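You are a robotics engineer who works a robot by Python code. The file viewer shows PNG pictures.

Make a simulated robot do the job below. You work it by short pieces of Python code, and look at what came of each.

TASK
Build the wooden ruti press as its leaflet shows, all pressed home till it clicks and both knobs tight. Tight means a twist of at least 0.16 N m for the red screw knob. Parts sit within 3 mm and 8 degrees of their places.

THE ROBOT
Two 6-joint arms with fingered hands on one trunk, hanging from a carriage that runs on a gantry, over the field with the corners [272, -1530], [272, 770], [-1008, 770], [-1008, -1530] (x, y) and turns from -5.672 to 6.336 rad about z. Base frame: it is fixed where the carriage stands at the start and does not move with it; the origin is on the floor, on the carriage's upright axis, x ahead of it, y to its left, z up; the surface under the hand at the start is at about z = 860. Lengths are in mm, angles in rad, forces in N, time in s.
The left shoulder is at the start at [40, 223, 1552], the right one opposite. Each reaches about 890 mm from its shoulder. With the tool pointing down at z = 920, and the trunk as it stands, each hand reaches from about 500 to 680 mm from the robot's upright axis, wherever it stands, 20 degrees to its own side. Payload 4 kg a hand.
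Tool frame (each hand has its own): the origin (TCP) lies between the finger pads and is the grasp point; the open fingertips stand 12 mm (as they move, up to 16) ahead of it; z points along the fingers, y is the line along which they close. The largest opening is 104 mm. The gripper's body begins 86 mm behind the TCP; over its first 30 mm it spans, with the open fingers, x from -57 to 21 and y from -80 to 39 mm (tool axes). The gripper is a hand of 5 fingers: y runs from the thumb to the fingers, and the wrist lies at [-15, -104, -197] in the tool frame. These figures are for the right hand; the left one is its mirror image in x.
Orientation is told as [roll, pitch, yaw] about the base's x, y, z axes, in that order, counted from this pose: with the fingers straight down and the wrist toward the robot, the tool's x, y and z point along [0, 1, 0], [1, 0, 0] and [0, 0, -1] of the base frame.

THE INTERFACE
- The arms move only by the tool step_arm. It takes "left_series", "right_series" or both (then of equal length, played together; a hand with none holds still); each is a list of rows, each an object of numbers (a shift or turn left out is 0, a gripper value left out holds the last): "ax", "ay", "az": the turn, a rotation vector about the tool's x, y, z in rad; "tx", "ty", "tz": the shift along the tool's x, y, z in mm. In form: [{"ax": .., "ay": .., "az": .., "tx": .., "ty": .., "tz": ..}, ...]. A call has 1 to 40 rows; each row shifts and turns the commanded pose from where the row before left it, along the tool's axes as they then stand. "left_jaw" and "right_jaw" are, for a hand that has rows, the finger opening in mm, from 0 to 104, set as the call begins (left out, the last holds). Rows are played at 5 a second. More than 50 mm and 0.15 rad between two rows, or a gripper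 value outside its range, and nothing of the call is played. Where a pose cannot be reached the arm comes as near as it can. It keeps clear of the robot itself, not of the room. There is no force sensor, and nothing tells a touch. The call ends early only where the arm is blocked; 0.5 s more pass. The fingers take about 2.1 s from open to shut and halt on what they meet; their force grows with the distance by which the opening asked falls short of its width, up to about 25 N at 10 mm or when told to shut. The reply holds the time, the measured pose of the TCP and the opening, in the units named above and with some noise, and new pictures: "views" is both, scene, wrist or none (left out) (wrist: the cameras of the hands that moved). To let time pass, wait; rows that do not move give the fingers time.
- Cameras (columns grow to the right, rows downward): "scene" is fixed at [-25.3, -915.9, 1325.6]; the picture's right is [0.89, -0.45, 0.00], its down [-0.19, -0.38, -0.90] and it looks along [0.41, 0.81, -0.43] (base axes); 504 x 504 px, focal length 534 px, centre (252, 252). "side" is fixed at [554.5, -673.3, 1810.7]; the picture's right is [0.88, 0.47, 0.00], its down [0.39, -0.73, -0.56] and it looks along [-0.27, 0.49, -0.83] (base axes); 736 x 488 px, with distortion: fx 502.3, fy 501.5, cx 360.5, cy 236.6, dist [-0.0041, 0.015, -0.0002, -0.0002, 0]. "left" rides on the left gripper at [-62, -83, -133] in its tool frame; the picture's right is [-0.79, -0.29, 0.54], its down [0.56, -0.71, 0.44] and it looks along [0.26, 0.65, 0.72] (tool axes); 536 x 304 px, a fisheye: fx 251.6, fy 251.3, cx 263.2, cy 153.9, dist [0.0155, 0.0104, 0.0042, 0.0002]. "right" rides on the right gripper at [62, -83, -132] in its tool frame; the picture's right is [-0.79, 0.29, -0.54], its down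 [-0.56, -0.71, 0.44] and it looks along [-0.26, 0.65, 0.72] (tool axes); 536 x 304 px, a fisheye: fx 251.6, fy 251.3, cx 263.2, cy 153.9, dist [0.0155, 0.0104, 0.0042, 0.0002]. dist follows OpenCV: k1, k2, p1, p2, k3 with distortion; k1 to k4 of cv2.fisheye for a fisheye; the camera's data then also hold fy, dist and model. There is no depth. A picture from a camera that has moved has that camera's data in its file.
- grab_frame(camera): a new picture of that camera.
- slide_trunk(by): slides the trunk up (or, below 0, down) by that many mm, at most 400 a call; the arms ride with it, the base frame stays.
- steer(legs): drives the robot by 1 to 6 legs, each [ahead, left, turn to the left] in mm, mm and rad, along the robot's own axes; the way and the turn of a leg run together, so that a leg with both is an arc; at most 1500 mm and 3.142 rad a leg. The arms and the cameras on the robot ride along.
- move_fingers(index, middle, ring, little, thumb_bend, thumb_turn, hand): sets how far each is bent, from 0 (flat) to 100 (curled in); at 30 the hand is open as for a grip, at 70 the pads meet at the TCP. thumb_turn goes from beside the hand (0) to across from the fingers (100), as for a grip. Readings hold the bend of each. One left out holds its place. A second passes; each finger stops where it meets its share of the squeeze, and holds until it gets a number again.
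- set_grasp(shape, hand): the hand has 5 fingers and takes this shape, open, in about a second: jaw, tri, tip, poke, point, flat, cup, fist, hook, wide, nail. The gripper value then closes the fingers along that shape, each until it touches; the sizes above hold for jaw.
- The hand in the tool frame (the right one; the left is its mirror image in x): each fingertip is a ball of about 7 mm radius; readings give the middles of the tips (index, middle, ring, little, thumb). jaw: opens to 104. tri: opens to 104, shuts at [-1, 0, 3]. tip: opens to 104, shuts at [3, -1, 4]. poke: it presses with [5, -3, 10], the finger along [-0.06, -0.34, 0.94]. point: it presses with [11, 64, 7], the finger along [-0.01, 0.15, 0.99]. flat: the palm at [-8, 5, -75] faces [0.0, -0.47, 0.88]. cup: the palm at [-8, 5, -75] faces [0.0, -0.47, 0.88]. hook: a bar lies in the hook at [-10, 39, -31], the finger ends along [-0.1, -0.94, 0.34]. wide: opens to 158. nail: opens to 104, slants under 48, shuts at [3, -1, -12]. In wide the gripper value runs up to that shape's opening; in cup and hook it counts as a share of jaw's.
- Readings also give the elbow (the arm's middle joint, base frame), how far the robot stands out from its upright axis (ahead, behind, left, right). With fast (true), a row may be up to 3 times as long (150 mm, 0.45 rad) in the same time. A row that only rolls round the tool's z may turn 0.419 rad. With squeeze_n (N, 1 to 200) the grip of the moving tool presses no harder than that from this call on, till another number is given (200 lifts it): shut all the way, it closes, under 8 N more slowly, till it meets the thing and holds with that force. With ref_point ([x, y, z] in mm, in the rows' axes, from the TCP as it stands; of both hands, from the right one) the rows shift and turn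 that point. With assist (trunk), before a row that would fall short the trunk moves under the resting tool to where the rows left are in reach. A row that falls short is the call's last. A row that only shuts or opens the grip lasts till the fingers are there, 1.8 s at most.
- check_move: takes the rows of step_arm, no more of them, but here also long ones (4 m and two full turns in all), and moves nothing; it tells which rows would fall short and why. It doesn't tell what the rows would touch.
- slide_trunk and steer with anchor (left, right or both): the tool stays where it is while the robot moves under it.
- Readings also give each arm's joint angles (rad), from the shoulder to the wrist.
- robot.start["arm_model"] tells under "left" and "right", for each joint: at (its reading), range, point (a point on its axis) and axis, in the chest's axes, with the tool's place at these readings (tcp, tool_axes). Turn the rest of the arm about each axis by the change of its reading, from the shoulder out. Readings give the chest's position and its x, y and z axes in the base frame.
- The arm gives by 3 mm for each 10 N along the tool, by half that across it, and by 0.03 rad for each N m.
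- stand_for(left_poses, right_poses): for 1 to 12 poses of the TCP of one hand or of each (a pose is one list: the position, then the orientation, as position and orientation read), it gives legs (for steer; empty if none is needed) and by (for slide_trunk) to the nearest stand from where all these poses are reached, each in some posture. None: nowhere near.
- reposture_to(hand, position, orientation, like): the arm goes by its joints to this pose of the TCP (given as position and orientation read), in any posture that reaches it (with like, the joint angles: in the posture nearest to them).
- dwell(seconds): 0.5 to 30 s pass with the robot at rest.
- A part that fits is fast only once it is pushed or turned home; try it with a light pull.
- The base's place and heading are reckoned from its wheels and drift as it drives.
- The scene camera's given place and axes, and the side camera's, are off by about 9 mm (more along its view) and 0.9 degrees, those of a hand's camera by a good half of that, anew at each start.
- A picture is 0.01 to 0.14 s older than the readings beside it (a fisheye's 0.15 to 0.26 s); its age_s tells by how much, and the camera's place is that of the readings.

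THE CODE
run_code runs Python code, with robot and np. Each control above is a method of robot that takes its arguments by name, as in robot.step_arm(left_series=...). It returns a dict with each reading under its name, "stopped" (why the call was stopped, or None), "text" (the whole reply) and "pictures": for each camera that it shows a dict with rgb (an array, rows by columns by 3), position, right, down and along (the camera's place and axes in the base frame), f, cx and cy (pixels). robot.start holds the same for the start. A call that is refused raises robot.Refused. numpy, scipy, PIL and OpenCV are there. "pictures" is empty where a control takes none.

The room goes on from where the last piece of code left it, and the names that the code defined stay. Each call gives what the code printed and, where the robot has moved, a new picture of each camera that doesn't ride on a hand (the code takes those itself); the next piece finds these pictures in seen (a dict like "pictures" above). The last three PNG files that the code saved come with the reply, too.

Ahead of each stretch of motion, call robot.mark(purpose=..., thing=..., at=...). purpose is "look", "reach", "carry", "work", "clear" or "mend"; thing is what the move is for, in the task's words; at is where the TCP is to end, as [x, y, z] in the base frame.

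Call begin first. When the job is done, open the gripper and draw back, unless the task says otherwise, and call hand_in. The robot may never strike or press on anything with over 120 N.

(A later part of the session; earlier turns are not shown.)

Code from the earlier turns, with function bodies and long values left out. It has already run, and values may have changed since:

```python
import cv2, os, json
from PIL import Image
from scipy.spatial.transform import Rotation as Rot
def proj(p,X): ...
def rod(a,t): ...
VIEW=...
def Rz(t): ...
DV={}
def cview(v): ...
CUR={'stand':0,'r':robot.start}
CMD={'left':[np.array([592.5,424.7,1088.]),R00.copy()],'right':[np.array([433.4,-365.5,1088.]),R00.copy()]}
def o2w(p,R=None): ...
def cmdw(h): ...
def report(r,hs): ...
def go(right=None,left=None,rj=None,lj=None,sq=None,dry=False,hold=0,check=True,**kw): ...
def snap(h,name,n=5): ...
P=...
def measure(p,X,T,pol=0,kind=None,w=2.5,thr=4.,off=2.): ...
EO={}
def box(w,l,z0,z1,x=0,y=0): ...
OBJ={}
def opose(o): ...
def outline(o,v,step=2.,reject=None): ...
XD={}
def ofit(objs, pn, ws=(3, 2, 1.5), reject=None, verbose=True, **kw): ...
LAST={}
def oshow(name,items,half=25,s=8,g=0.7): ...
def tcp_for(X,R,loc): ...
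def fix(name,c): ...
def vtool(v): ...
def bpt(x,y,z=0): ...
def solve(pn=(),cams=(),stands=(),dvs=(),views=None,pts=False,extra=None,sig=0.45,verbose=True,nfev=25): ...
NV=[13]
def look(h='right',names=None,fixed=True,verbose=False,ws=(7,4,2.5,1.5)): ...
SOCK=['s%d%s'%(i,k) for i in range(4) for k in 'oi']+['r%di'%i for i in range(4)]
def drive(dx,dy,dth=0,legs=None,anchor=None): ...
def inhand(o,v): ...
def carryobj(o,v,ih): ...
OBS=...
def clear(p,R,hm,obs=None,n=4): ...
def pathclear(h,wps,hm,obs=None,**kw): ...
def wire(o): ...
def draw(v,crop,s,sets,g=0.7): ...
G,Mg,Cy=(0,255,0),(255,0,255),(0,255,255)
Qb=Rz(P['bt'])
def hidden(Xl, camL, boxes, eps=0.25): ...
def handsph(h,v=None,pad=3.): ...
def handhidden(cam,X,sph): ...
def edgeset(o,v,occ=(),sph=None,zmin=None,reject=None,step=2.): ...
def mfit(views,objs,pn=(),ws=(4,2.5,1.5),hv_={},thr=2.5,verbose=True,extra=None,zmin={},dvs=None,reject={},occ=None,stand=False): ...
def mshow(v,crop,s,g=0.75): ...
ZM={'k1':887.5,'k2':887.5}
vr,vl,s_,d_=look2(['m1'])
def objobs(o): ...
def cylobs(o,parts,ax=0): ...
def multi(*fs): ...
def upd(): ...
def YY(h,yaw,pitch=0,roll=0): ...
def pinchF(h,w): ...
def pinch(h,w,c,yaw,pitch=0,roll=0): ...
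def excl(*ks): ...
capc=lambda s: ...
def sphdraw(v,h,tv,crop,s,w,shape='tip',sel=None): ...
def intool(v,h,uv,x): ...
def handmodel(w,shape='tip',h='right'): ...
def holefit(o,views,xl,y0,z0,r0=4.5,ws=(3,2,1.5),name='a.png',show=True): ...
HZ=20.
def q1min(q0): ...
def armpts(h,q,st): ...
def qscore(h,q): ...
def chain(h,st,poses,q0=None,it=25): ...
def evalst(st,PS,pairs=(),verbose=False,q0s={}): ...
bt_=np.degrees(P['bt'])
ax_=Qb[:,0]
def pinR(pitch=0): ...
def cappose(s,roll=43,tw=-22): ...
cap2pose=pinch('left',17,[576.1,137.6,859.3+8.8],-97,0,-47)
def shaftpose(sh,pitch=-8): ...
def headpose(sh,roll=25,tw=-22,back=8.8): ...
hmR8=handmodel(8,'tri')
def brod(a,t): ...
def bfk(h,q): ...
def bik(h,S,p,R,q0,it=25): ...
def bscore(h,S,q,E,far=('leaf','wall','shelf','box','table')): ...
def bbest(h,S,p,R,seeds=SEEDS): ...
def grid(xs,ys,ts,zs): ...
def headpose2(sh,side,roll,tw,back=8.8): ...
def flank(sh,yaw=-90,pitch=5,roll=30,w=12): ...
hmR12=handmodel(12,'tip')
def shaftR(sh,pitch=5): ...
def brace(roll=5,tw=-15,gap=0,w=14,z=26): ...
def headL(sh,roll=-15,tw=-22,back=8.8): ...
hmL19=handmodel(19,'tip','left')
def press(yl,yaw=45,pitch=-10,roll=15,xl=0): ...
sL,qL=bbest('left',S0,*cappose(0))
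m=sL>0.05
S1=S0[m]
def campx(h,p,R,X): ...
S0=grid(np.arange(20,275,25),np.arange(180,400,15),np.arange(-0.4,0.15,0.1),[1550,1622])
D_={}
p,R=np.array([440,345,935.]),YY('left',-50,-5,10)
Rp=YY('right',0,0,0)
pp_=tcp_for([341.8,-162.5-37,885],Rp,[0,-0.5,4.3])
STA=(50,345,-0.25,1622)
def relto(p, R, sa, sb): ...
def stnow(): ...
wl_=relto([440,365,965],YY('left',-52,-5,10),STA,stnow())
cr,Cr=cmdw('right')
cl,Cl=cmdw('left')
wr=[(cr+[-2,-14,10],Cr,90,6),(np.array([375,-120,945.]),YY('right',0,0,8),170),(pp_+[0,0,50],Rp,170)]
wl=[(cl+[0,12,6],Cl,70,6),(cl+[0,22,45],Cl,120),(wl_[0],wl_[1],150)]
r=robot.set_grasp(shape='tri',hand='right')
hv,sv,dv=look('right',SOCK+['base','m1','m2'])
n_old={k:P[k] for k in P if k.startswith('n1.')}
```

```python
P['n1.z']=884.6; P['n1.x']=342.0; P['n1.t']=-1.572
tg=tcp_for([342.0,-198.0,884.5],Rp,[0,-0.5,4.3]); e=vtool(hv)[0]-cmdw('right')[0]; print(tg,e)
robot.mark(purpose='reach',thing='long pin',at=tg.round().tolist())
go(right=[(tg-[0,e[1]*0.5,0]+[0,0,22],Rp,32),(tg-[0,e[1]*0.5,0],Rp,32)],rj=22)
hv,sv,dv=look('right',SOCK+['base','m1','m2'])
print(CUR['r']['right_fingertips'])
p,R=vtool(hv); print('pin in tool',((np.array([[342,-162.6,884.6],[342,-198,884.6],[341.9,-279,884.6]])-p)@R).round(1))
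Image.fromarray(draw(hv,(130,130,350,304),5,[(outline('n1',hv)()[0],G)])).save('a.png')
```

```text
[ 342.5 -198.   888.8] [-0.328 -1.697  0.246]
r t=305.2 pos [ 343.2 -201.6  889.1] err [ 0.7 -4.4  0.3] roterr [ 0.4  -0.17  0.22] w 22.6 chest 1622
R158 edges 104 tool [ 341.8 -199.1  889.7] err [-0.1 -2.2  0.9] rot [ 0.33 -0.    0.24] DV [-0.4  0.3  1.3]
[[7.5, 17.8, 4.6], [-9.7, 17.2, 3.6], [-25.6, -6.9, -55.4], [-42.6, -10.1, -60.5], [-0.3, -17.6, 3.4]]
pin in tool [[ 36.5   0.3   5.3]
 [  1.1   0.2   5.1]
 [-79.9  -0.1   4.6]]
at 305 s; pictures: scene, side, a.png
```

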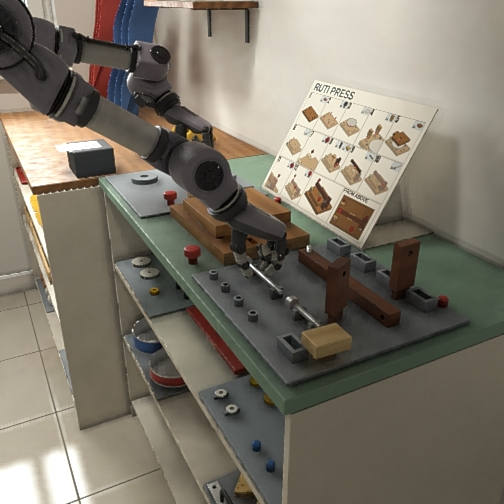

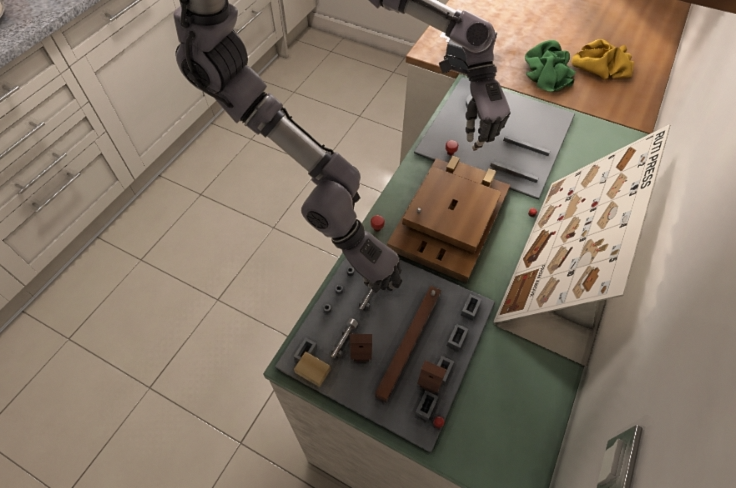

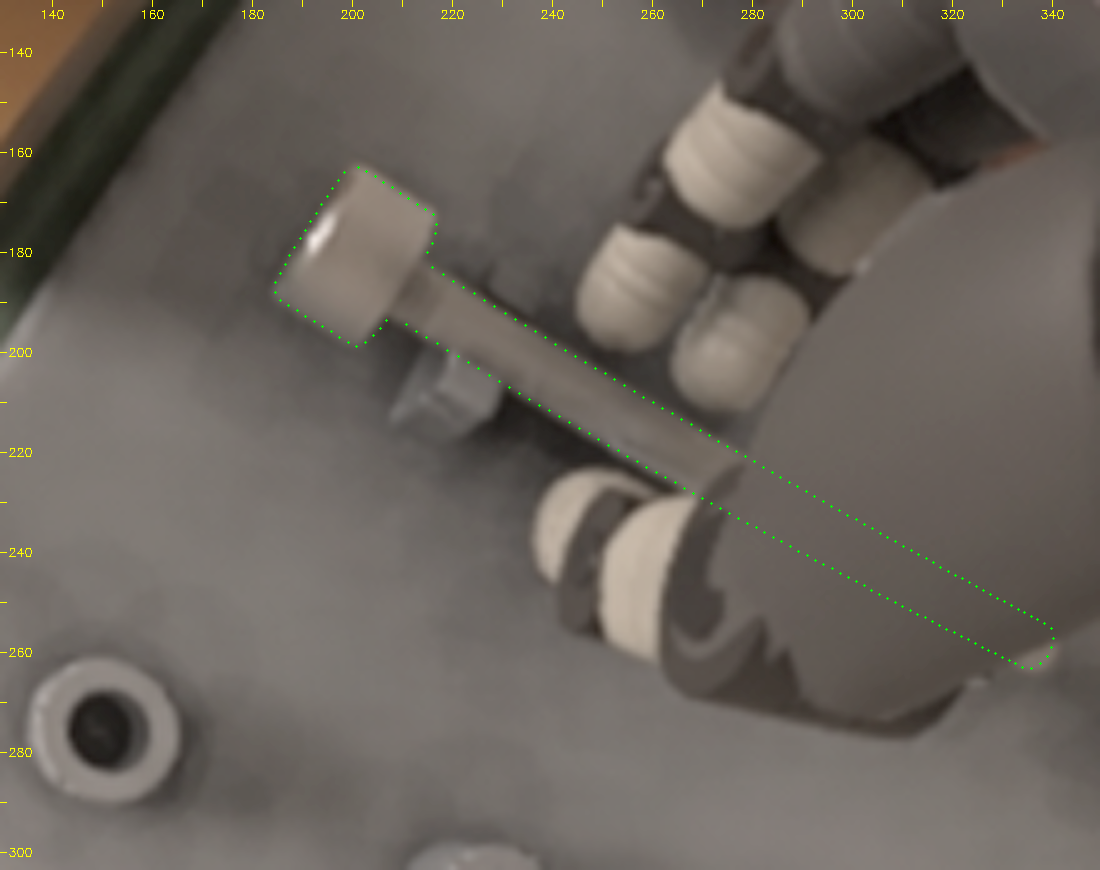

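```python
c,C=cmdw('right')
go(right=[(c+[0,0,-0.9],C,5)],rj=0,sq=18,hold=4)
print(CUR['r']['right_fingertips'])
h0,s0_,d0_=look('right',SOCK+['base','m1','m2'])
robot.mark(purpose='carry',thing='long pin',at=[342,-198,930])
c,C=cmdw('right'); go(right=[(c+[0,0,10],C,40),(c+[0,0,45],C,90)])
hv,sv,dv=look('right',SOCK+['base','m1','m2'])
ih=inhand('n1',h0); carryobj('n1',hv,ih)
Image.fromarray(np.hstack([draw(h0,(170,140,360,290),4,[(((outline('n1',hv)()[0]-vtool(hv)[0])@vtool(hv)[1])@vtool(h0)[1].T+vtool(h0)[0],G)]),draw(hv,(170,140,360,290),4,[(outline('n1',hv)()[0],G)])])).save('a.png')
oshow('b.png',[('n1',sv),('n1',dv)],half=45,s=7)
```

```text
r t=307.1 pos [ 343.  -200.   887.2] err [ 1.1 -3.1 -0.7] roterr [ 0.29 -0.17  0.28] w 3.2 chest 1622
[[5.9, 7.8, 3.9], [-9.8, 8.2, 4.8], [-26.0, -8.1, -63.2], [-41.3, -9.5, -68.1], [0.2, -8.5, 2.0]]
R159 edges 101 tool [ 342.4 -198.5  888.1] err [ 0.7 -1.9  0.2] rot [0.32 0.   0.26] DV [-0.7  0.4  0.3]
r t=308.6 pos [ 341.7 -196.6  934.1] err [0.1 0.1 1.2] roterr [ 0.29 -0.17  0.22] w 2.7 chest 1622
R160 edges 105 tool [ 341.5 -197.7  934.1] err [-0.3 -1.2  1.2] rot [0.28 0.02 0.22] DV [ 0.6  0.5 -0.1]
at 309 s; pictures: scene, side, a.png, b.png
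```

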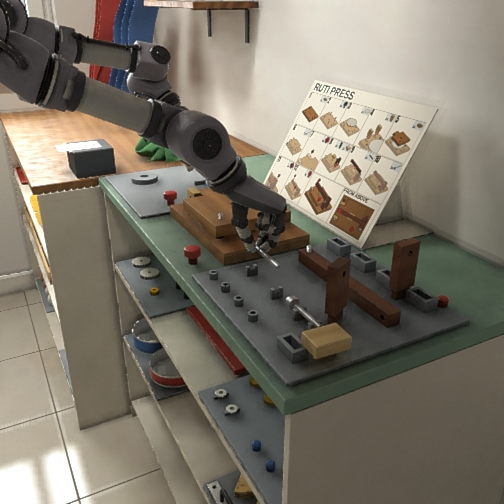

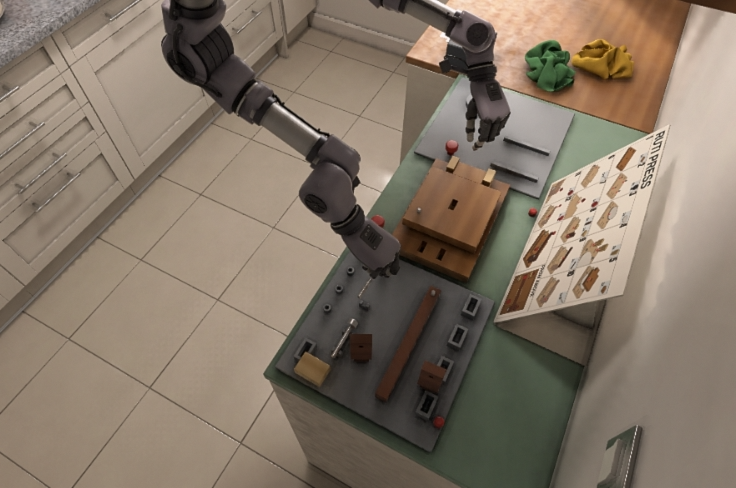

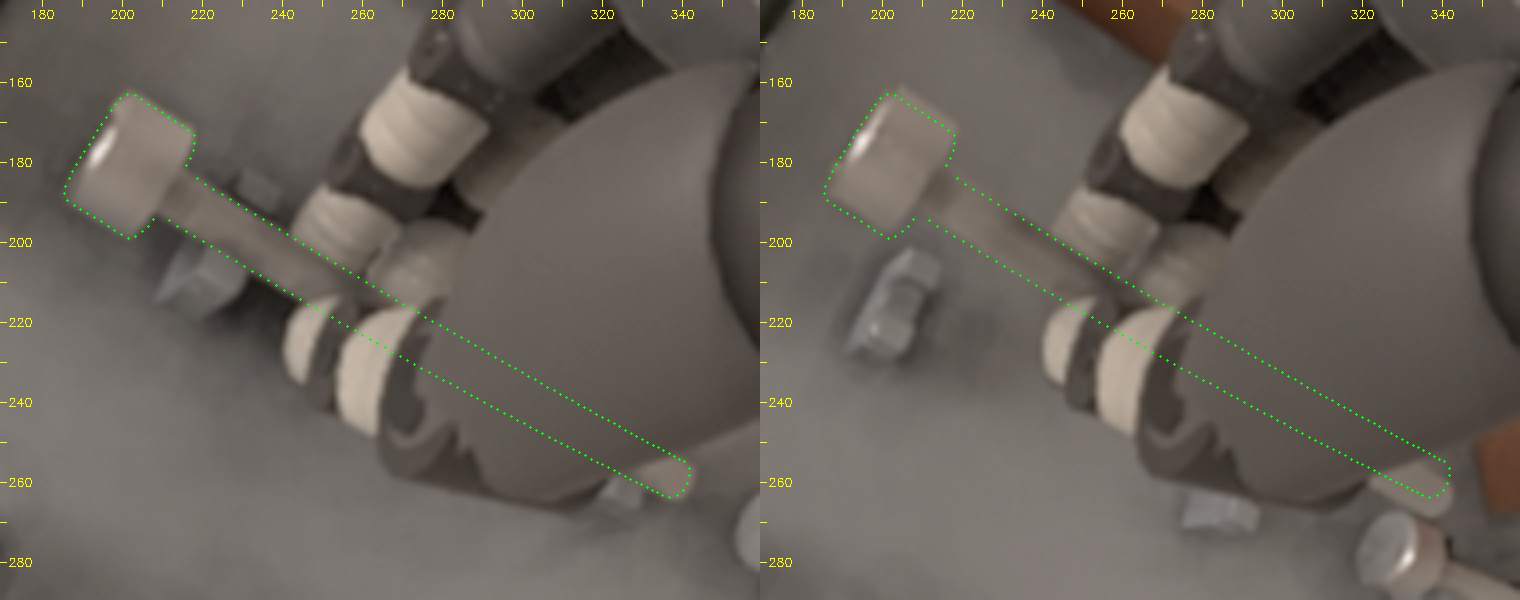

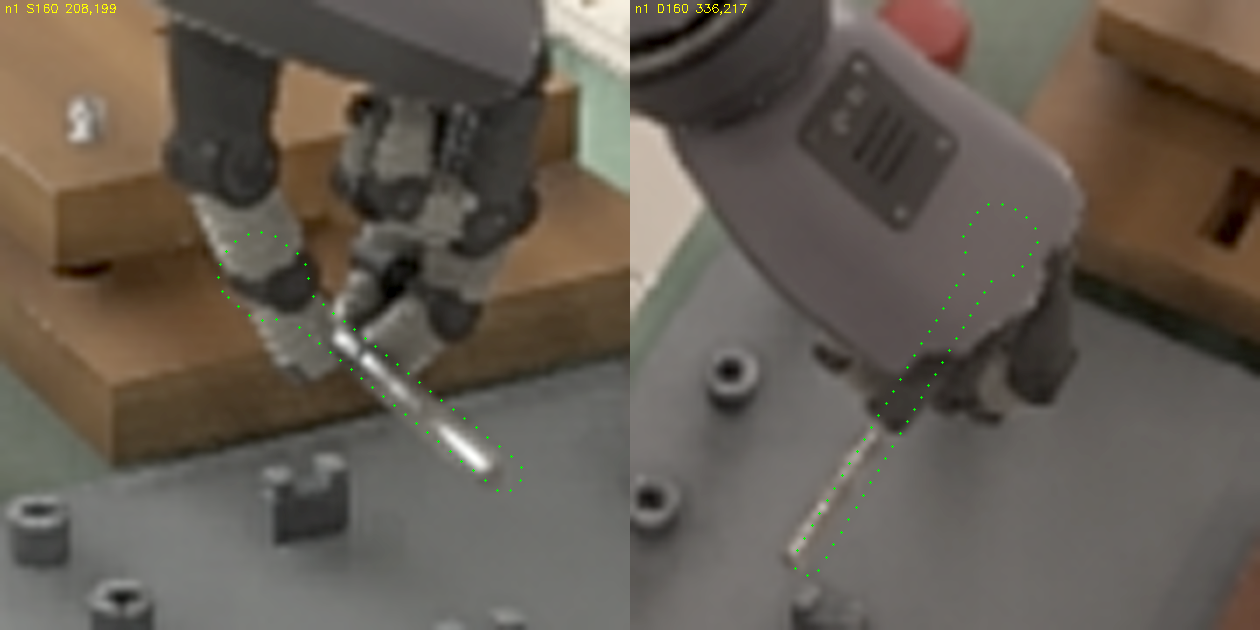

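```python
def pinrej(q): return 236<q[0]<323 or (q[0]>=323 and q[1]<256+ (345-q[0])*0.35)
def pinfit(o,hv,others,rej={},ws=(4,2.5,1.5),prior=True,zt=3.7,**kw):
    def ex():
        c,Q=opose(o); p,R=vtool(hv); a=(c-p)@R; d=R.T@Q[:,0]; m=a+d*(-a[0]/d[0]); return np.array([(m[1]+0.3)/0.7,(m[2]-zt)/0.8,d[2]/0.02])
    ofit({o:[hv]+others},[o+'.'+k for k in 'xyztb'],ws=ws,reject={hv:pinrej,**rej},extra=ex if prior else None,**kw)
    c,Q=opose(o); p,R=vtool(hv); L=P['nL1'] if o=='n1' else P['nL2']; print('in tool: shoulder',((c-p)@R).round(1),'tip',((c+L*Q[:,0]-p)@R).round(1)); return inhand(o,hv)
ih=pinfit('n1',hv,[])
def pintool(ih,c,d,R0):
    # tool pose near R0 that puts the pin's shoulder at c, pointing along d
    a=R0@ih[1][:,0]; ax=np.cross(a,d); R=Rot.from_rotvec(ax/np.linalg.norm(ax)*np.arcsin(np.linalg.norm(ax))).as_matrix()@R0; return np.asarray(c,float)-R@ih[0],R
pre=pintool(ih,bpt(-54-117-30,115,HZ+50),ax_,YY('right',90+bt_,0,0)); pr_=relto(*pre,STA,stnow()); print(pre[0],pr_[0])
c,C=cmdw('right'); wr=[(c+[-8,20,22],YY('right',15,0,0),150),(pr_[0],pr_[1],200)]
print(pathclear('right',wr,hmR8,excl('pin1')))
PSs=go(right=wr,dry=True)
pinpts=np.array([ih[0]+s*ih[1][:,0] for s in np.linspace(-13,117,14)])
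print('pin clearance',min((round(float(OBS[k](o2w(*x)[0]+pinpts@o2w(*x)[1].T).min()),1),k) for x in PSs['right'] for k in excl('pin1')))
Image.fromarray(draw(hv,(170,140,360,290),6,[(outline('n1',hv)()[0],G)])).save('a.png')
```

```text
n 75 med px 0.29 n1.x=343.1(0.32) n1.y=-162.0(0.1) n1.z=928.8(0.59) n1.t=-1.63(0.0031) n1.b=-0.0311(0.0056)
{'n1@R160': 67}
in tool: shoulder [35.6  1.7  5.5] tip [-81.1  -5.4   1.3]
[244.567 144.601 961.416] [261.315 -72.145 961.416]
{'rests': (36.8, 0), 'knobA': (52.1, 43), 'lid': (53.2, 45), 'mat': (53.7, 0), 'base': (59.0, 32)}
18 rows every row is in reach
right fingertips at the last pose, as now bent (base frame): [[252.0, -70.0, 958.0], [268.0, -65.0, 957.0], [290.0, -70.0, 1027.0], [306.0, -67.0, 1030.0], [264.0, -84.0, 960.0]]
pin clearance (32.6, 'stud2')
at 309 s; pictures: scene, side, a.png
```

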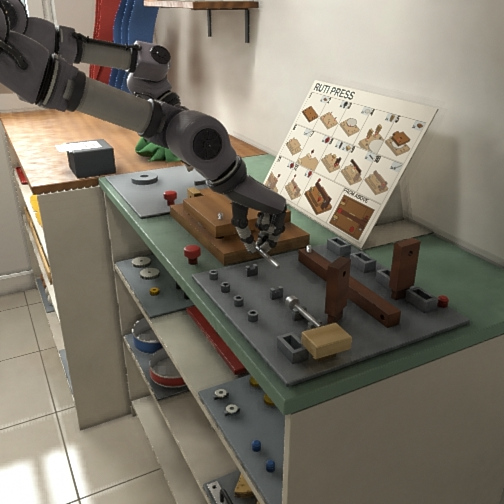

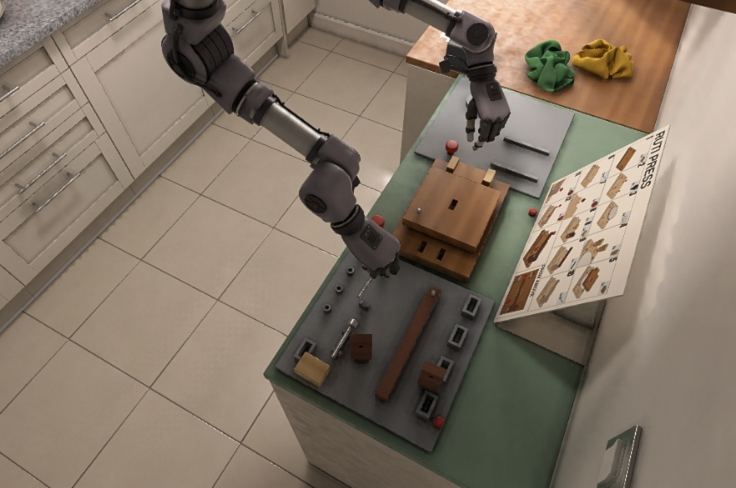

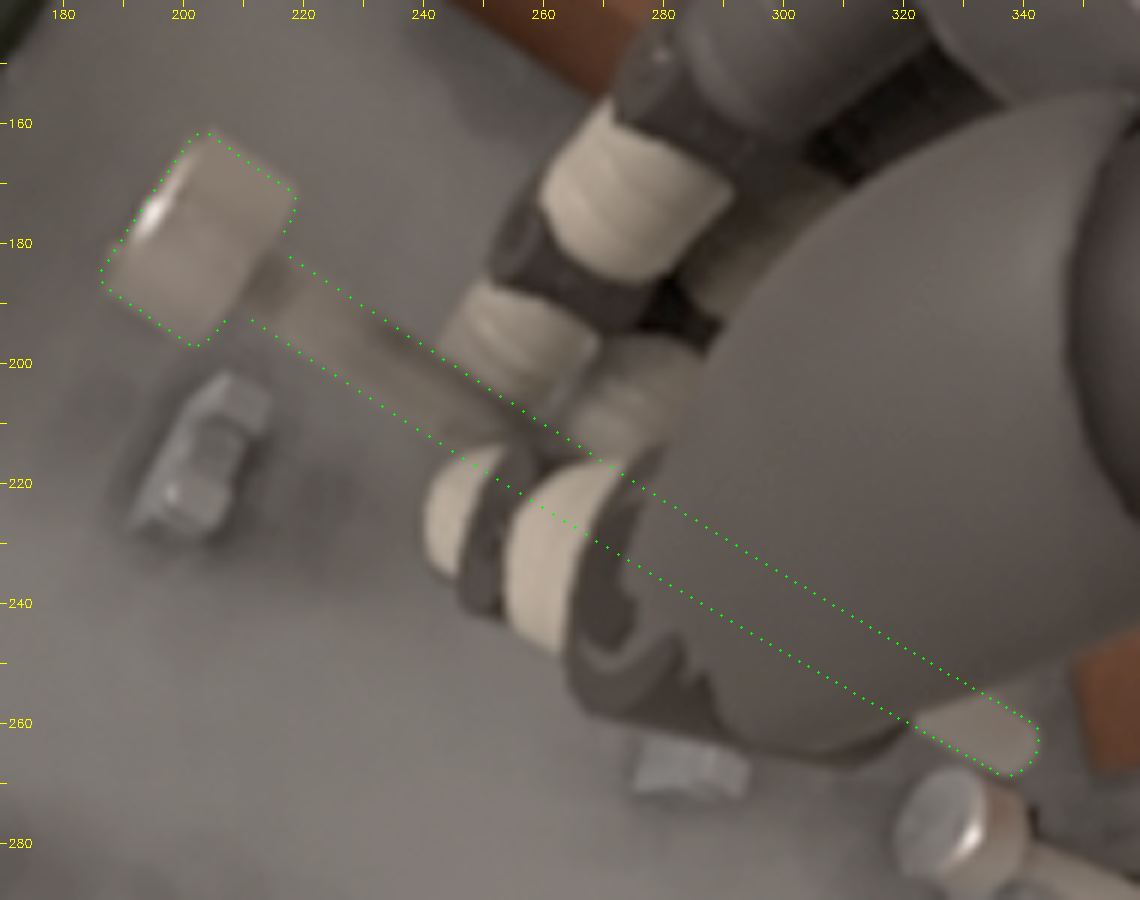

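```python
def leg_to(st):
    s=stnow(); th=st[2]-s[2]; D=(Rz(s[2]).T@np.array([st[0]-s[0],st[1]-s[1],0]))[:2]
    M=np.eye(2) if abs(th)<1e-4 else np.array([[np.sin(th),np.cos(th)-1],[1-np.cos(th),np.sin(th)]])/th
    return [*np.linalg.solve(M,D),th]
robot.mark(purpose='carry',thing='long pin',at=pre[0].round().tolist())
go(right=wr)
leg=leg_to(STA); print(leg)
drive(0,0,legs=[[float(x) for x in leg]]); print(stnow())
def snap2(hs=('right','left')):
    NV[0]+=1; n=NV[0]; out=[]
    for h in hs: v=h[0].upper()+str(n); snap(h,v); EO[v]=[]; out.append(v)
    fix('S%d'%n,'scene'); fix('D%d'%n,'side'); return (*out,'S%d'%n,'D%d'%n)
vr,vl,sv,dv=snap2()
ASM=['L','Bs','k1','k2']
mfit([vr,vl],ASM,[],ws=(9,6,4,2.5,1.5),hv_={'right':vr,'left':vl},zmin=ZM,stand=True)
Image.fromarray(np.vstack([mshow(vr,(0,0,536,304),2),mshow(vl,(0,0,536,304),2)])).save('hands.png')
```

```text
r t=312.7 pos [260.3 -73.4 961. ] err [-1.  -1.2 -0.4] roterr [ 0.19 -0.05  0.07] w 2.7 chest 1622
[np.float64(-2.5037560599146236), np.float64(278.1417753204222), np.float64(-0.2688177379969525)]
r t=314.8 pos [243.6 137.9 960.4] err [-0.3 -0.4 -0.1] roterr [ 0.1  -0.02  0.04] w 2.6 chest 1621
l t=314.8 pos [441.9 356.8 962.7] err [ 0.2 -0.2 -0.4] roterr [-0.05 -0.14  0.07] w 16.8 chest 1621
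carriage [46.6, 337.6, -0.253]
(np.float64(50.27056365852925), np.float64(339.31662483429966), np.float64(-0.2544625447821509), np.float64(1621.4))
n 558 med px 0.30 
stand 10 [0.05 0.94] -0.427
{'L@R161': 14, 'Bs@R161': 27, 'k2@R161': 29, 'L@L161': 194, 'Bs@L161': 193, 'k1@L161': 40, 'k2@L161': 46} {'R161': [-0.7, -0.1, 1.6], 'L161': [0.7, 0.2, 1.2]}
at 315 s; pictures: scene, side, hands.png
```

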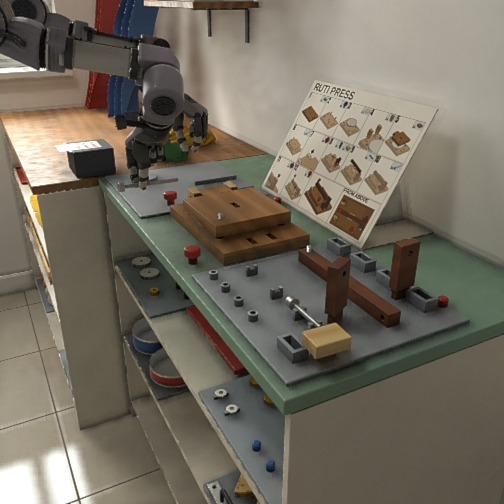

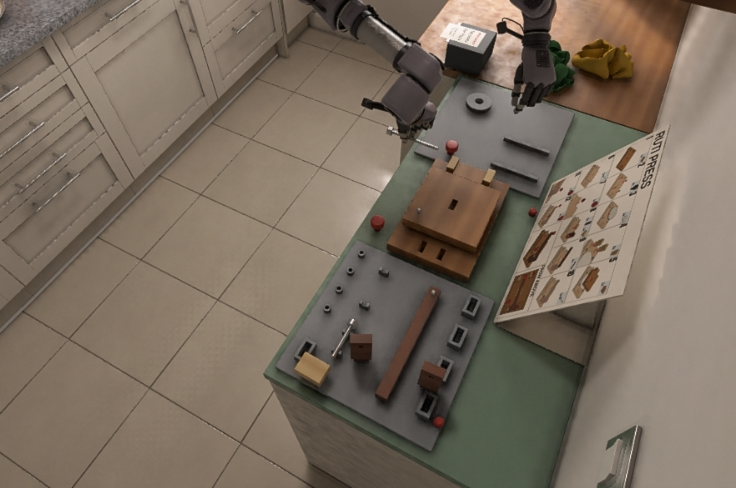

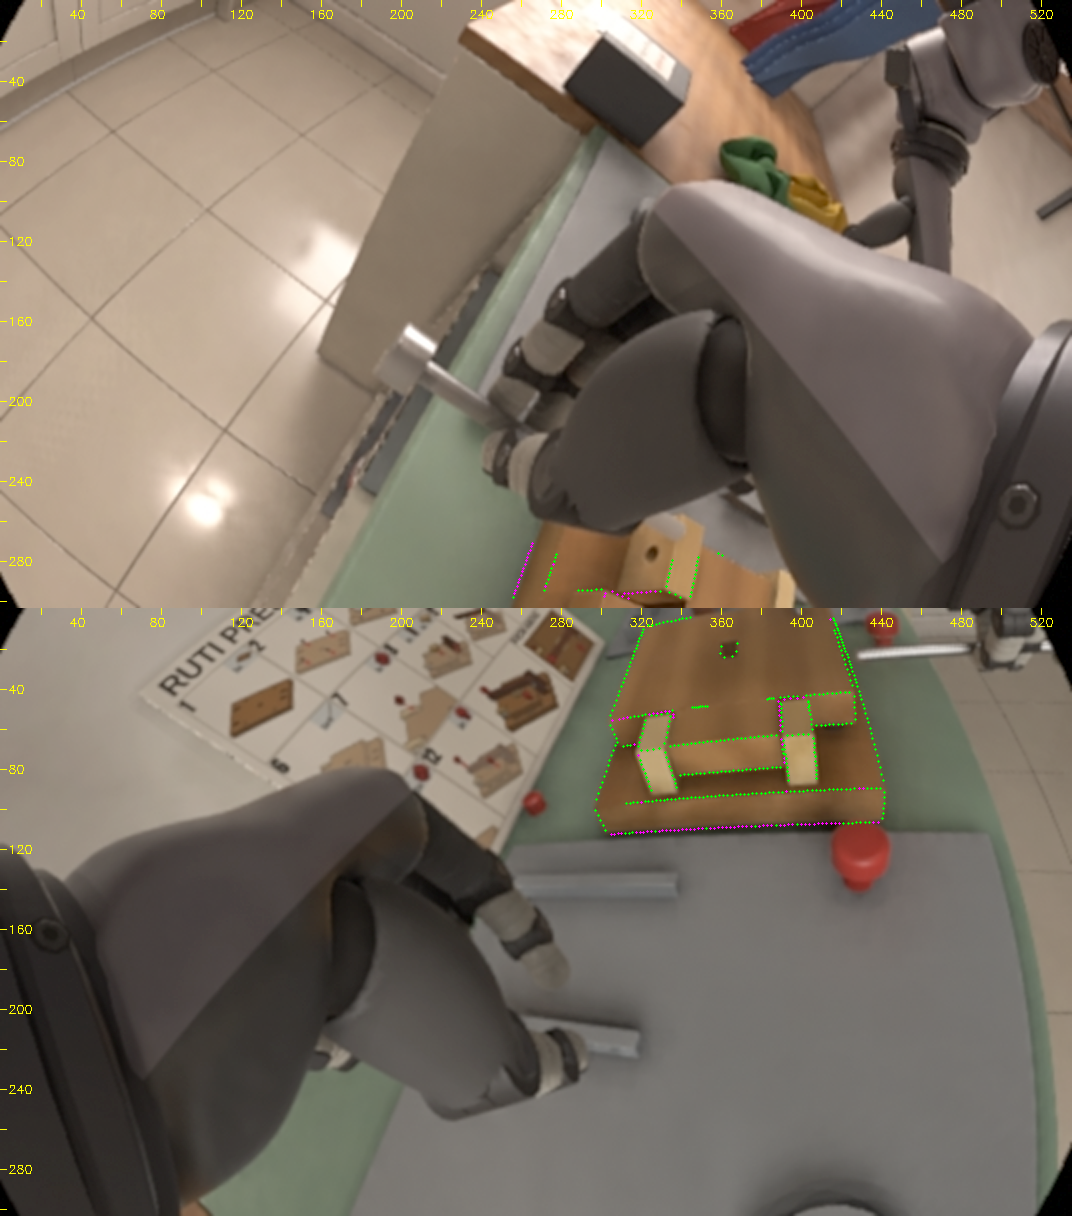

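```python
baseshape=lambda:[box(P['bw'],P['bl'],-24,0)]+[box(P['mw'],P['ml'],-0.01,0.01,a*P['mxa'],-P['mya']) for a in (-1,1)]
OBJ['Bs']=(baseshape,0,None)
a28=np.linspace(0,2*np.pi,24,endpoint=False)
def holeedge(o,xl,z,r=4.45):
    def fn():
        c,Q=opose(o); return np.c_[np.full(24,xl),r*np.cos(a28),z+r*np.sin(a28)]@Q.T+c,np.c_[0*a28,-np.sin(a28),np.cos(a28)]@Q.T
    return fn
def mfit2(views,objs,pn=(),ws=(4,2.5,1.5),hv_={},thr=2.5,verbose=True,extra=None,zmin={},dvs=None,reject={},occ=None,stand=False,curves={},outl={}):
    # as mfit, with free curves {view:[(name,fn)]} and round bodies {view:[object]}
    dvs=[v for v in views if v[0] in 'RL'] if dvs is None else dvs
    for w in ws:
        S=[handsph(h,hv_.get(h),pad=2.) for h in ('right','left')]; sph=(np.vstack([s[0] for s in S]),np.r_[S[0][1],S[1][1]]); cnt={}
        for v in views:
            EO[v]=[]; L=[]
            if v[0] in 'RL' or pn and any(k.split('.')[0] in objs for k in pn):
                L+=[(o+'@'+v,edgeset(o,v,occ or objs,None if v in hv_.values() and v in reject else sph,zmin.get(o),reject.get(v))) for o in objs]
            for k,fn in curves.get(v,[]):
                m=np.array([not reject[v](q) for q in proj(cview(v),fn()[0])]) if v in reject else slice(None); L.append((k+'@'+v,(lambda fn,m:lambda:tuple(a[m] for a in fn()))(fn,m)))
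            for o in outl.get(v,[]):
                fn=outline(o,v,reject=reject.get(v))
                if fn is None: continue
                X=fn()[0]; m=np.ones(len(X),bool) if v in hv_.values() and v in reject else ~handhidden(cview(v)['position'],X,sph)
                for oo in (occ or objs):
                    c2,Q2=opose(oo); m&=~hidden((X-c2)@Q2,(cview(v)['position']-c2)@Q2,[(V.min(0),V.max(0)) for V in OBJ[oo][0]() if len(V)==8],-0.8)
                L.append((o+'@'+v,(lambda fn,m:lambda:tuple(a[m] for a in fn()))(fn,m)))
            for k,fn in L:
                if fn is None or len(fn()[0])==0: continue
                XD[k]=(fn,0,None); ok,e,n=measure(cview(v),*fn(),0,None,w,thr)
                if ok.sum()>=4: EO[v].append((k,np.where(ok)[0],e[ok],n[ok])); cnt[k]=int(ok.sum())
        solve(list(pn),views=list(views),dvs=dvs,stands=[CUR['stand']] if stand else [],verbose=verbose and w==ws[-1],extra=extra,sig=0.45 if w<3 else 1.0)
    if verbose: print(cnt,{v:DV[v][:3].round(1).tolist() for v in dvs})
    for v in views: LAST[v]=EO[v]; EO[v]=[]
from matplotlib.path import Path as MPath
```

```text
Traceback (most recent call last):
  File "code233", line 33, in <module>
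    from matplotlib.path import Path as MPath
ModuleNotFoundError: No module named 'matplotlib'
at 315 s; pictures: none, as the robot has not moved
```

```python
Image.fromarray(draw(vr,(230,200,420,304),8,[(holeedge('k2',-P['kw'],HZ)()[0],G)],g=0.7)).save('a.png')
Image.fromarray(draw(vl,(376,0,536,110),9,[],g=0.7)).save('b.png')
```

```text
at 315 s; pictures: a.png, b.png
```

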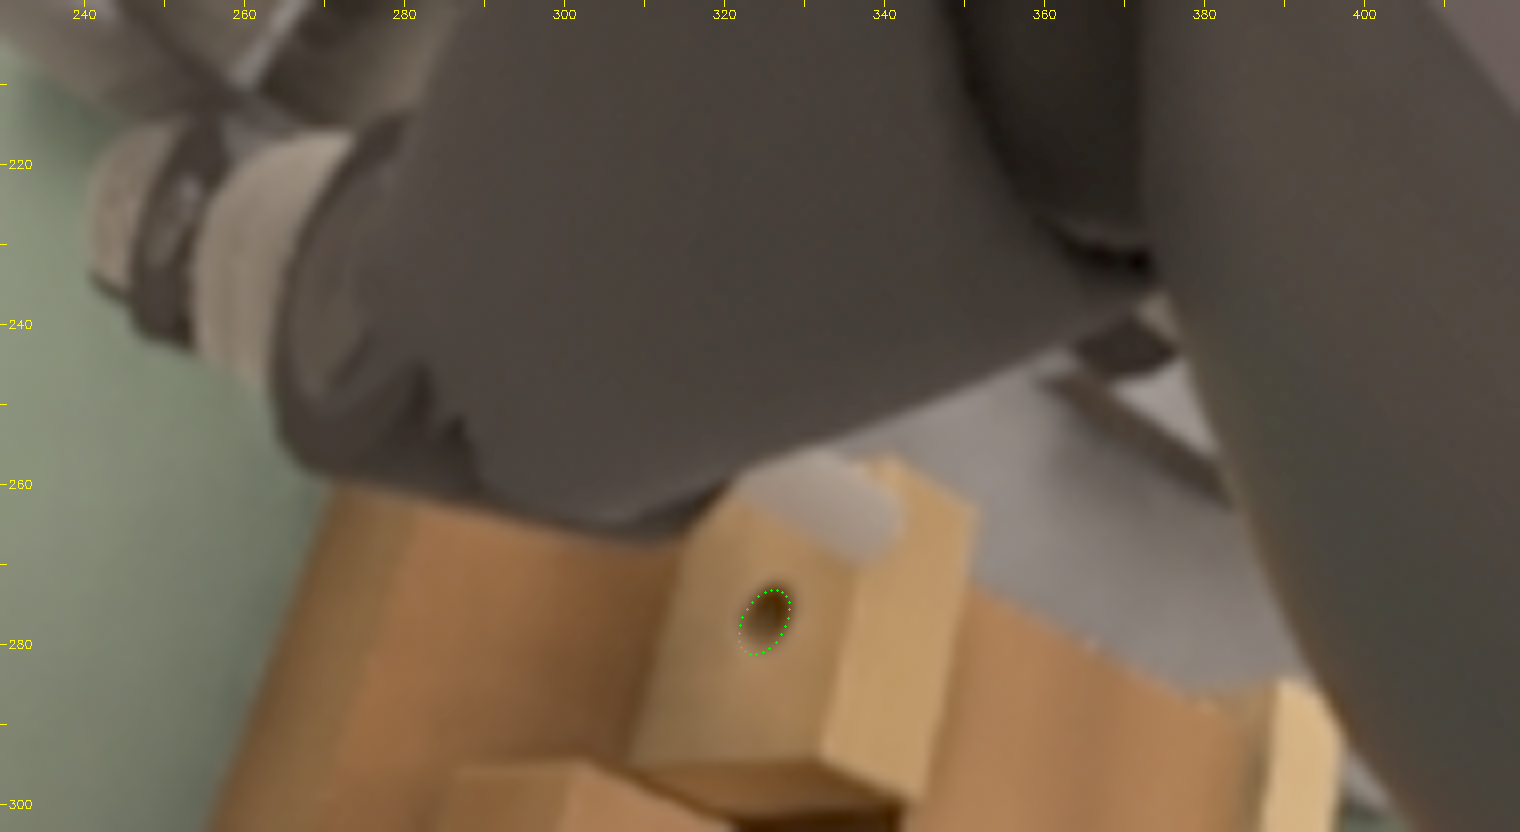

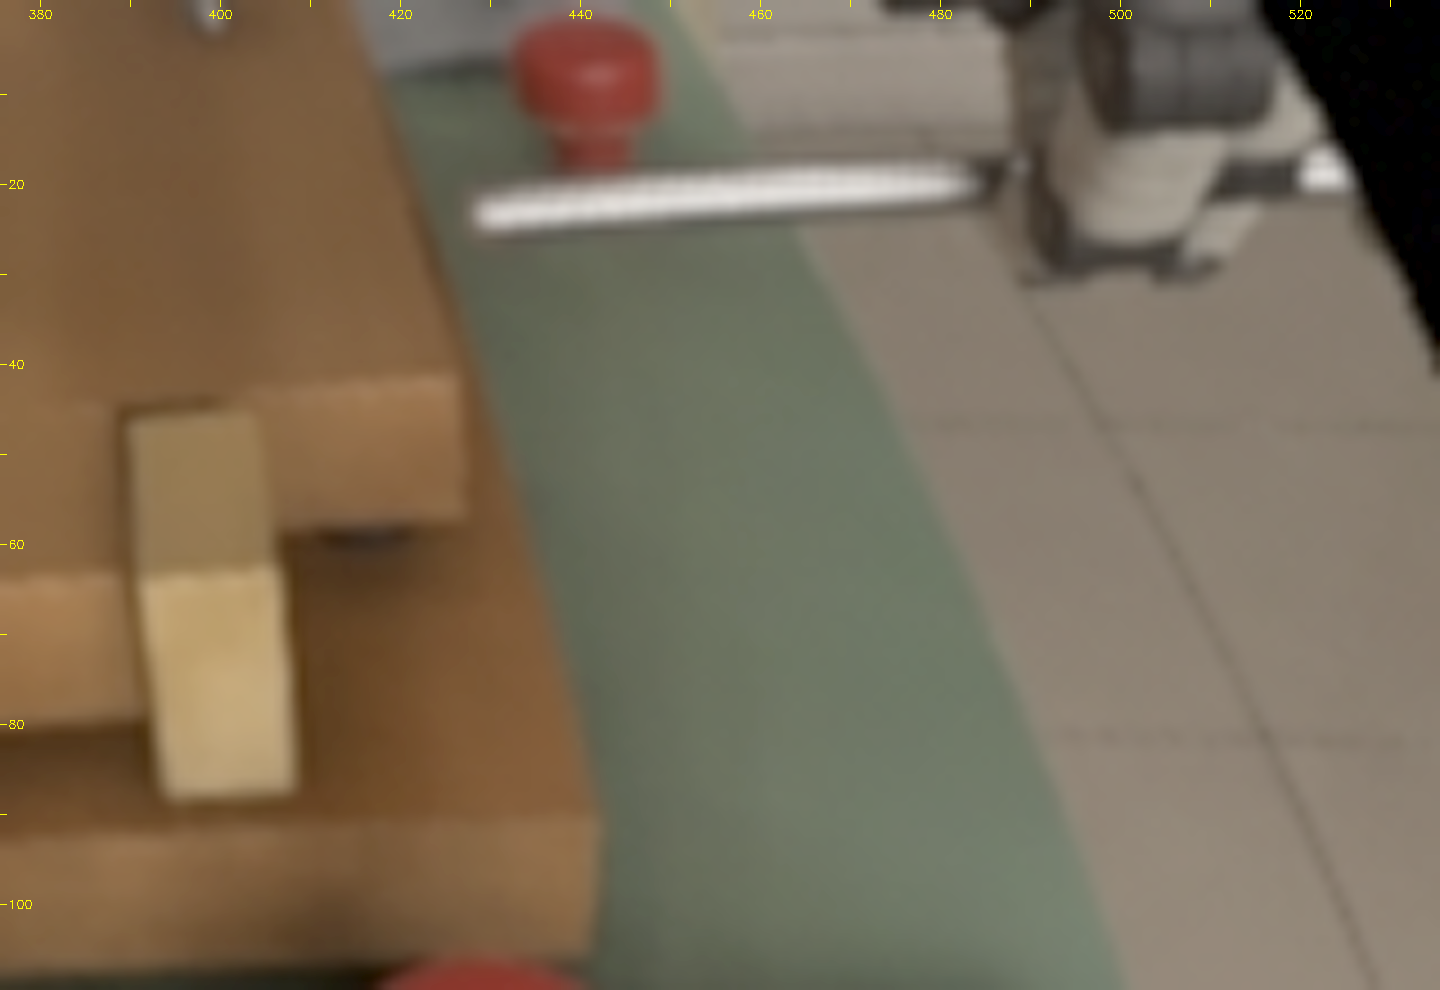

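```python
HP=np.array([(236,205),(240,188),(252,160),(275,130),(320,95),(335,85),(540,85),(540,310),(412,310),(393,288),(382,258),(375,238),(345,252),(322,261),(313,270),(300,269),(266,261),(260,250),(243,243),(237,230)],np.float32)
def rrej(q): return cv2.pointPolygonTest(HP,(float(q[0]),float(q[1])),True)>-1.0
def pinprior(o,hv,zt=3.7):
    def ex():
        c,Q=opose(o); p,R=vtool(hv); a=(c-p)@R; d=R.T@Q[:,0]; m=a+d*(-a[0]/d[0]); return np.array([(m[1]+0.3)/1.2,(m[2]-zt)/1.2,d[2]/0.05])
    return ex
def pinstate(o='n1',ws=(4,2.5,1.5),face=('k2',-54.,115.,20.),objs=None,use=None,stand=False):
    objs=objs or ASM; L=P['nL1'] if o=='n1' else P['nL2']; k,xf,yh,zh=face; vs=use or [vr,vl,sv,dv]
    mfit2(vs,objs,[o+'.'+k_ for k_ in 'xyztb'],ws=ws,hv_={'right':vr,'left':vl},zmin=ZM,reject={vr:rrej},curves={vr:[('hole',holeedge(k,-P['kw'],zh))]},outl={v:[o] for v in vs},extra=pinprior(o,vr),stand=stand)
    c,Q=opose(o); p,R=vtool(vr); loc=lambda X:((X-bpt(xf,yh,zh))@Qb).round(2)
    print('tip',loc(c+L*Q[:,0]),'shoulder',loc(c),'| in tool',((c-p)@R).round(1),((c+L*Q[:,0]-p)@R).round(1),'| err',(p-cmdw('right')[0]).round(1))
    ims=[]
    for v in (vl,sv,dv):
        u=proj(cview(v),c+0.7*L*Q[:,0]); hw=75 if v==vl else 45; x0=int(np.clip(u[0]-hw,0,cview(v)['rgb'].shape[1]-2*hw)); y0=int(max(0,u[1]-hw*0.6)); ims.append(cv2.resize(mshow(v,(x0,y0,x0+2*hw,y0+int(1.2*hw)),900//(2*hw)),(900,540)))
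    Image.fromarray(np.vstack([np.hstack([cv2.resize(mshow(vr,(176,154,426,304),4),(900,540)),ims[0]]),np.hstack(ims[1:])])).save('a.png')
    return inhand(o,vr)
carryobj('n1',vr,ih)
ih=pinstate(stand=True)
```

```text
n 865 med px 0.25 n1.x=207.6(0.16) n1.y=135.6(0.29) n1.z=958.2(0.25) n1.t=0.00662(0.0025) n1.b=0.00751(0.0028)
stand 10 [ 1.53 -0.08] -0.176
{'L@R161': 30, 'Bs@R161': 36, 'k1@R161': 12, 'k2@R161': 48, 'hole@R161': 24, 'n1@R161': 79, 'L@L161': 198, 'Bs@L161': 191, 'k1@L161': 41, 'k2@L161': 46, 'n1@L161': 33, 'n1@S161': 57, 'n1@D161': 47} {'R161': [-0.8, -0.1, -0.1], 'L161': [0.8, 0.1, -0.7]}
tip [-31.24  -8.66  50.12] shoulder [-148.28   -8.1    51.  ] | in tool [36.2  0.9  4.2] [-80.5  -6.5   1.1] | err [-0.5 -1.3  0.6]
at 315 s; pictures: a.png
```

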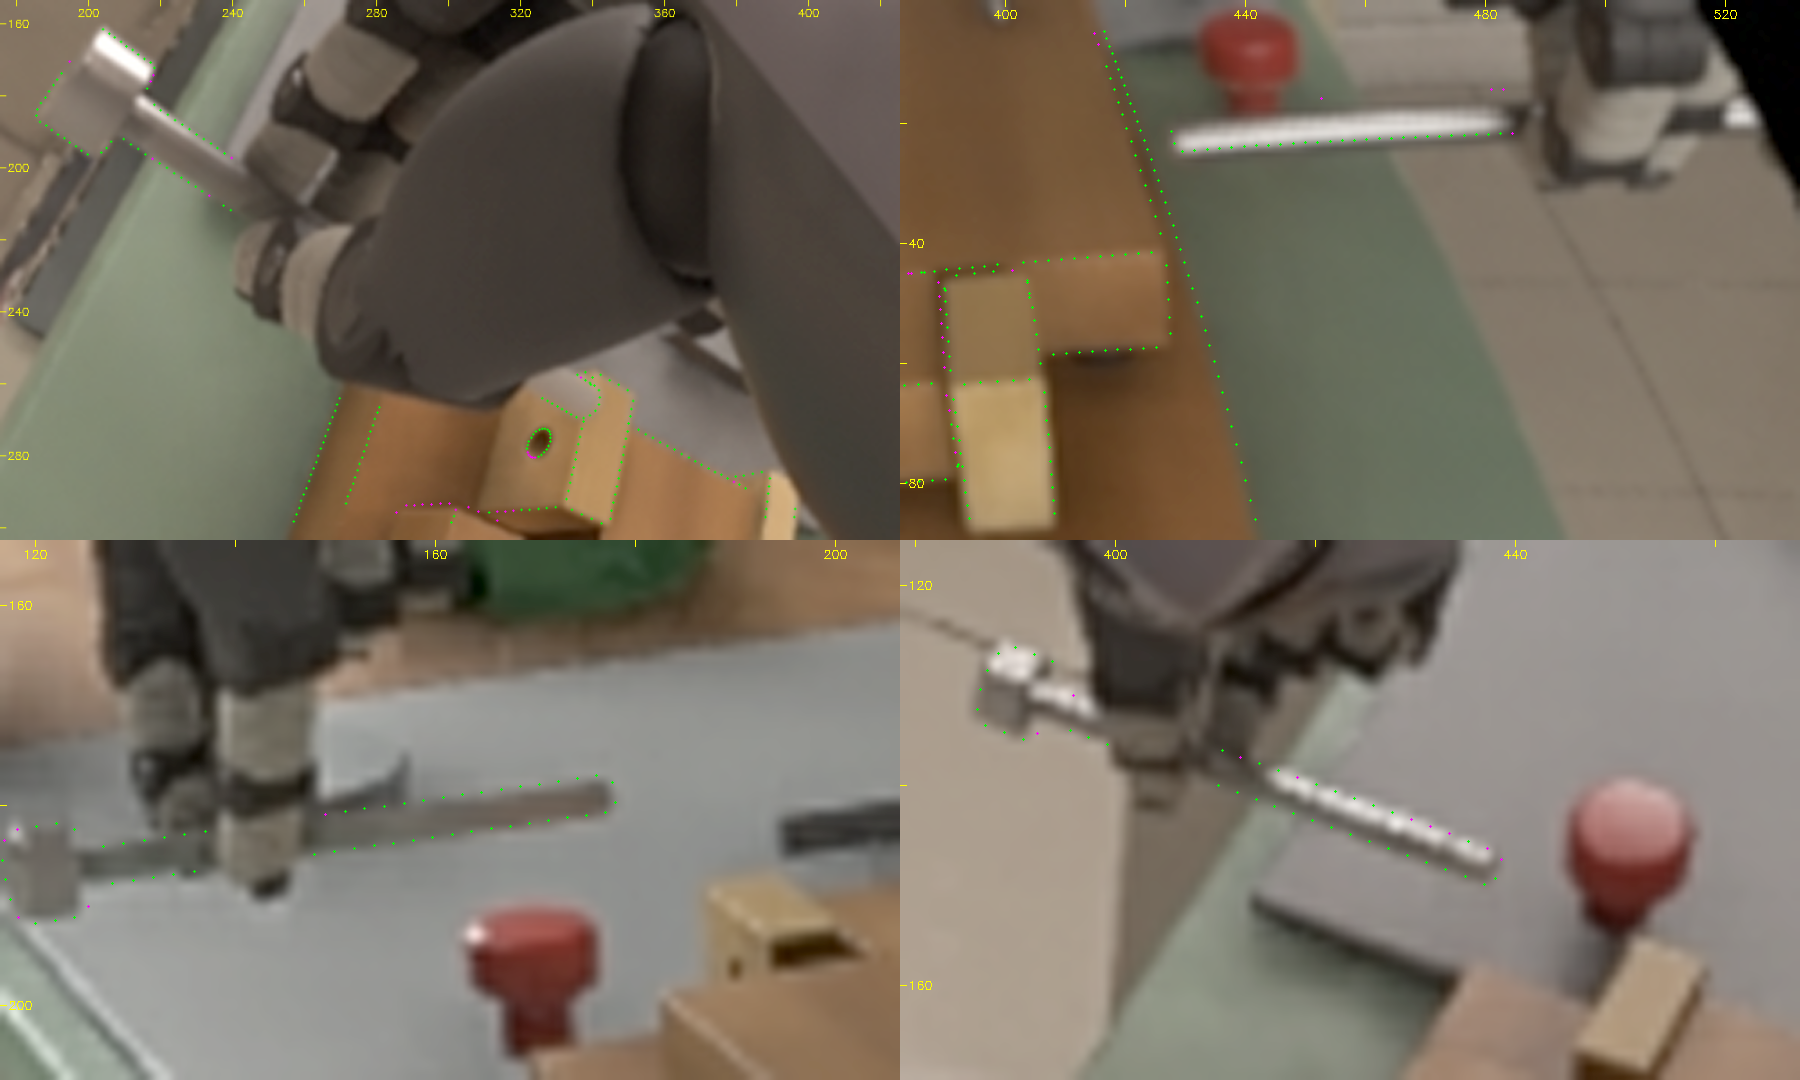

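```python
pinstate_old=pinstate
def pinstate(o='n1',ws=(4,2.5,1.5),face=('k2',-54.,115.,20.),objs=None,pv=None,stand=False,zt=3.7):
    objs=objs or ASM; L=P['nL1'] if o=='n1' else P['nL2']; k,xf,yh,zh=face; vs=[vr,vl,sv,dv]; pv=pv or [vr,sv,dv]
    mfit2(vs,objs,[o+'.'+k_ for k_ in 'xyztb'],ws=ws,hv_={'right':vr,'left':vl},zmin=ZM,reject={vr:rrej},curves={vr:[('hole',holeedge(k,-P['kw'],zh))]},outl={v:[o] for v in pv},extra=pinprior(o,vr,zt),stand=stand)
    c,Q=opose(o); p,R=vtool(vr); loc=lambda X:((X-bpt(xf,yh,zh))@Qb).round(2)
    print('tip',loc(c+L*Q[:,0]),'shoulder',loc(c),'| in tool',((c-p)@R).round(1),((c+L*Q[:,0]-p)@R).round(1),'| err',(p-cmdw('right')[0]).round(1))
    ims=[]
    for v in (vl,sv,dv):
        u=proj(cview(v),c+0.75*L*Q[:,0]); hw=50 if v==vl else 30; x0=int(np.clip(u[0]-hw,0,cview(v)['rgb'].shape[1]-2*hw)); y0=int(max(0,u[1]-hw*0.6))
        ims.append(draw(v,(x0,y0,x0+2*hw,y0+int(1.2*hw)),900//(2*hw),[(outline(o,v)()[0],G),(holeedge(k,-P['kw'],zh)()[0],Cy),(wire(k),Mg)]))
    Image.fromarray(np.vstack([np.hstack([cv2.resize(mshow(vr,(176,154,426,304),4),(900,540)),ims[0]]),np.hstack(ims[1:])])).save('a.png')
    return inhand(o,vr)
ih=pinstate(stand=True,ws=(2.5,1.5,1.5))
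im=cview(vl)['rgb']
for u in (436,452,470,476): print(u,[tuple(int(x) for x in im[w,u]) for w in range(14,29)])
```

```text
n 830 med px 0.27 n1.x=207.9(0.18) n1.y=136.7(0.37) n1.z=957.4(0.31) n1.t=0.00234(0.0029) n1.b=0.00518(0.0036)
stand 10 [1.34 0.28] -0.257
n 829 med px 0.26 n1.x=207.9(0.18) n1.y=136.7(0.37) n1.z=957.4(0.31) n1.t=0.0024(0.0029) n1.b=0.00527(0.0036)
stand 10 [1.33 0.25] -0.257
{'L@R161': 29, 'Bs@R161': 36, 'k1@R161': 12, 'k2@R161': 47, 'hole@R161': 24, 'n1@R161': 79, 'L@L161': 197, 'Bs@L161': 191, 'k1@L161': 41, 'k2@L161': 46, 'n1@S161': 57, 'n1@D161': 47} {'R161': [-0.6, 0.2, -0.4], 'L161': [0.6, -0.2, -0.5]}
tip [-30.92  -8.05  49.53] shoulder [-147.95   -6.99   50.14] | in tool [36.2  1.2  4.7] [-80.6  -6.3   1.3] | err [-0.2 -1.2  0.3]
436 [(65, 45, 34), (56, 44, 33), (53, 44, 33), (54, 45, 35), (55, 46, 36), (64, 56, 47), (99, 90, 83), (143, 135, 127), (177, 171, 164), (203, 199, 193), (157, 152, 147), (87, 84, 77), (63, 61, 52), (66, 66, 54), (66, 67, 52)]
452 [(75, 82, 66), (72, 78, 63), (70, 76, 60), (69, 71, 57), (73, 72, 61), (120, 116, 107), (178, 173, 165), (202, 197, 191), (207, 203, 198), (147, 144, 139), (79, 77, 70), (65, 66, 56), (70, 72, 59), (71, 74, 59), (70, 74, 59)]
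470 [(95, 85, 75), (96, 87, 75), (95, 85, 74), (91, 82, 72), (130, 122, 114), (182, 175, 168), (204, 199, 193), (206, 202, 196), (145, 141, 135), (87, 82, 73), (87, 80, 69), (99, 90, 76), (102, 92, 78), (102, 91, 76), (101, 90, 76)]
476 [(95, 85, 74), (97, 86, 75), (93, 83, 72), (96, 88, 78), (133, 126, 118), (167, 160, 154), (197, 192, 186), (181, 176, 171), (116, 111, 104), (77, 71, 62), (89, 81, 70), (99, 89, 76), (102, 91, 78), (102, 91, 77), (102, 91, 77)]
at 315 s; pictures: a.png
```

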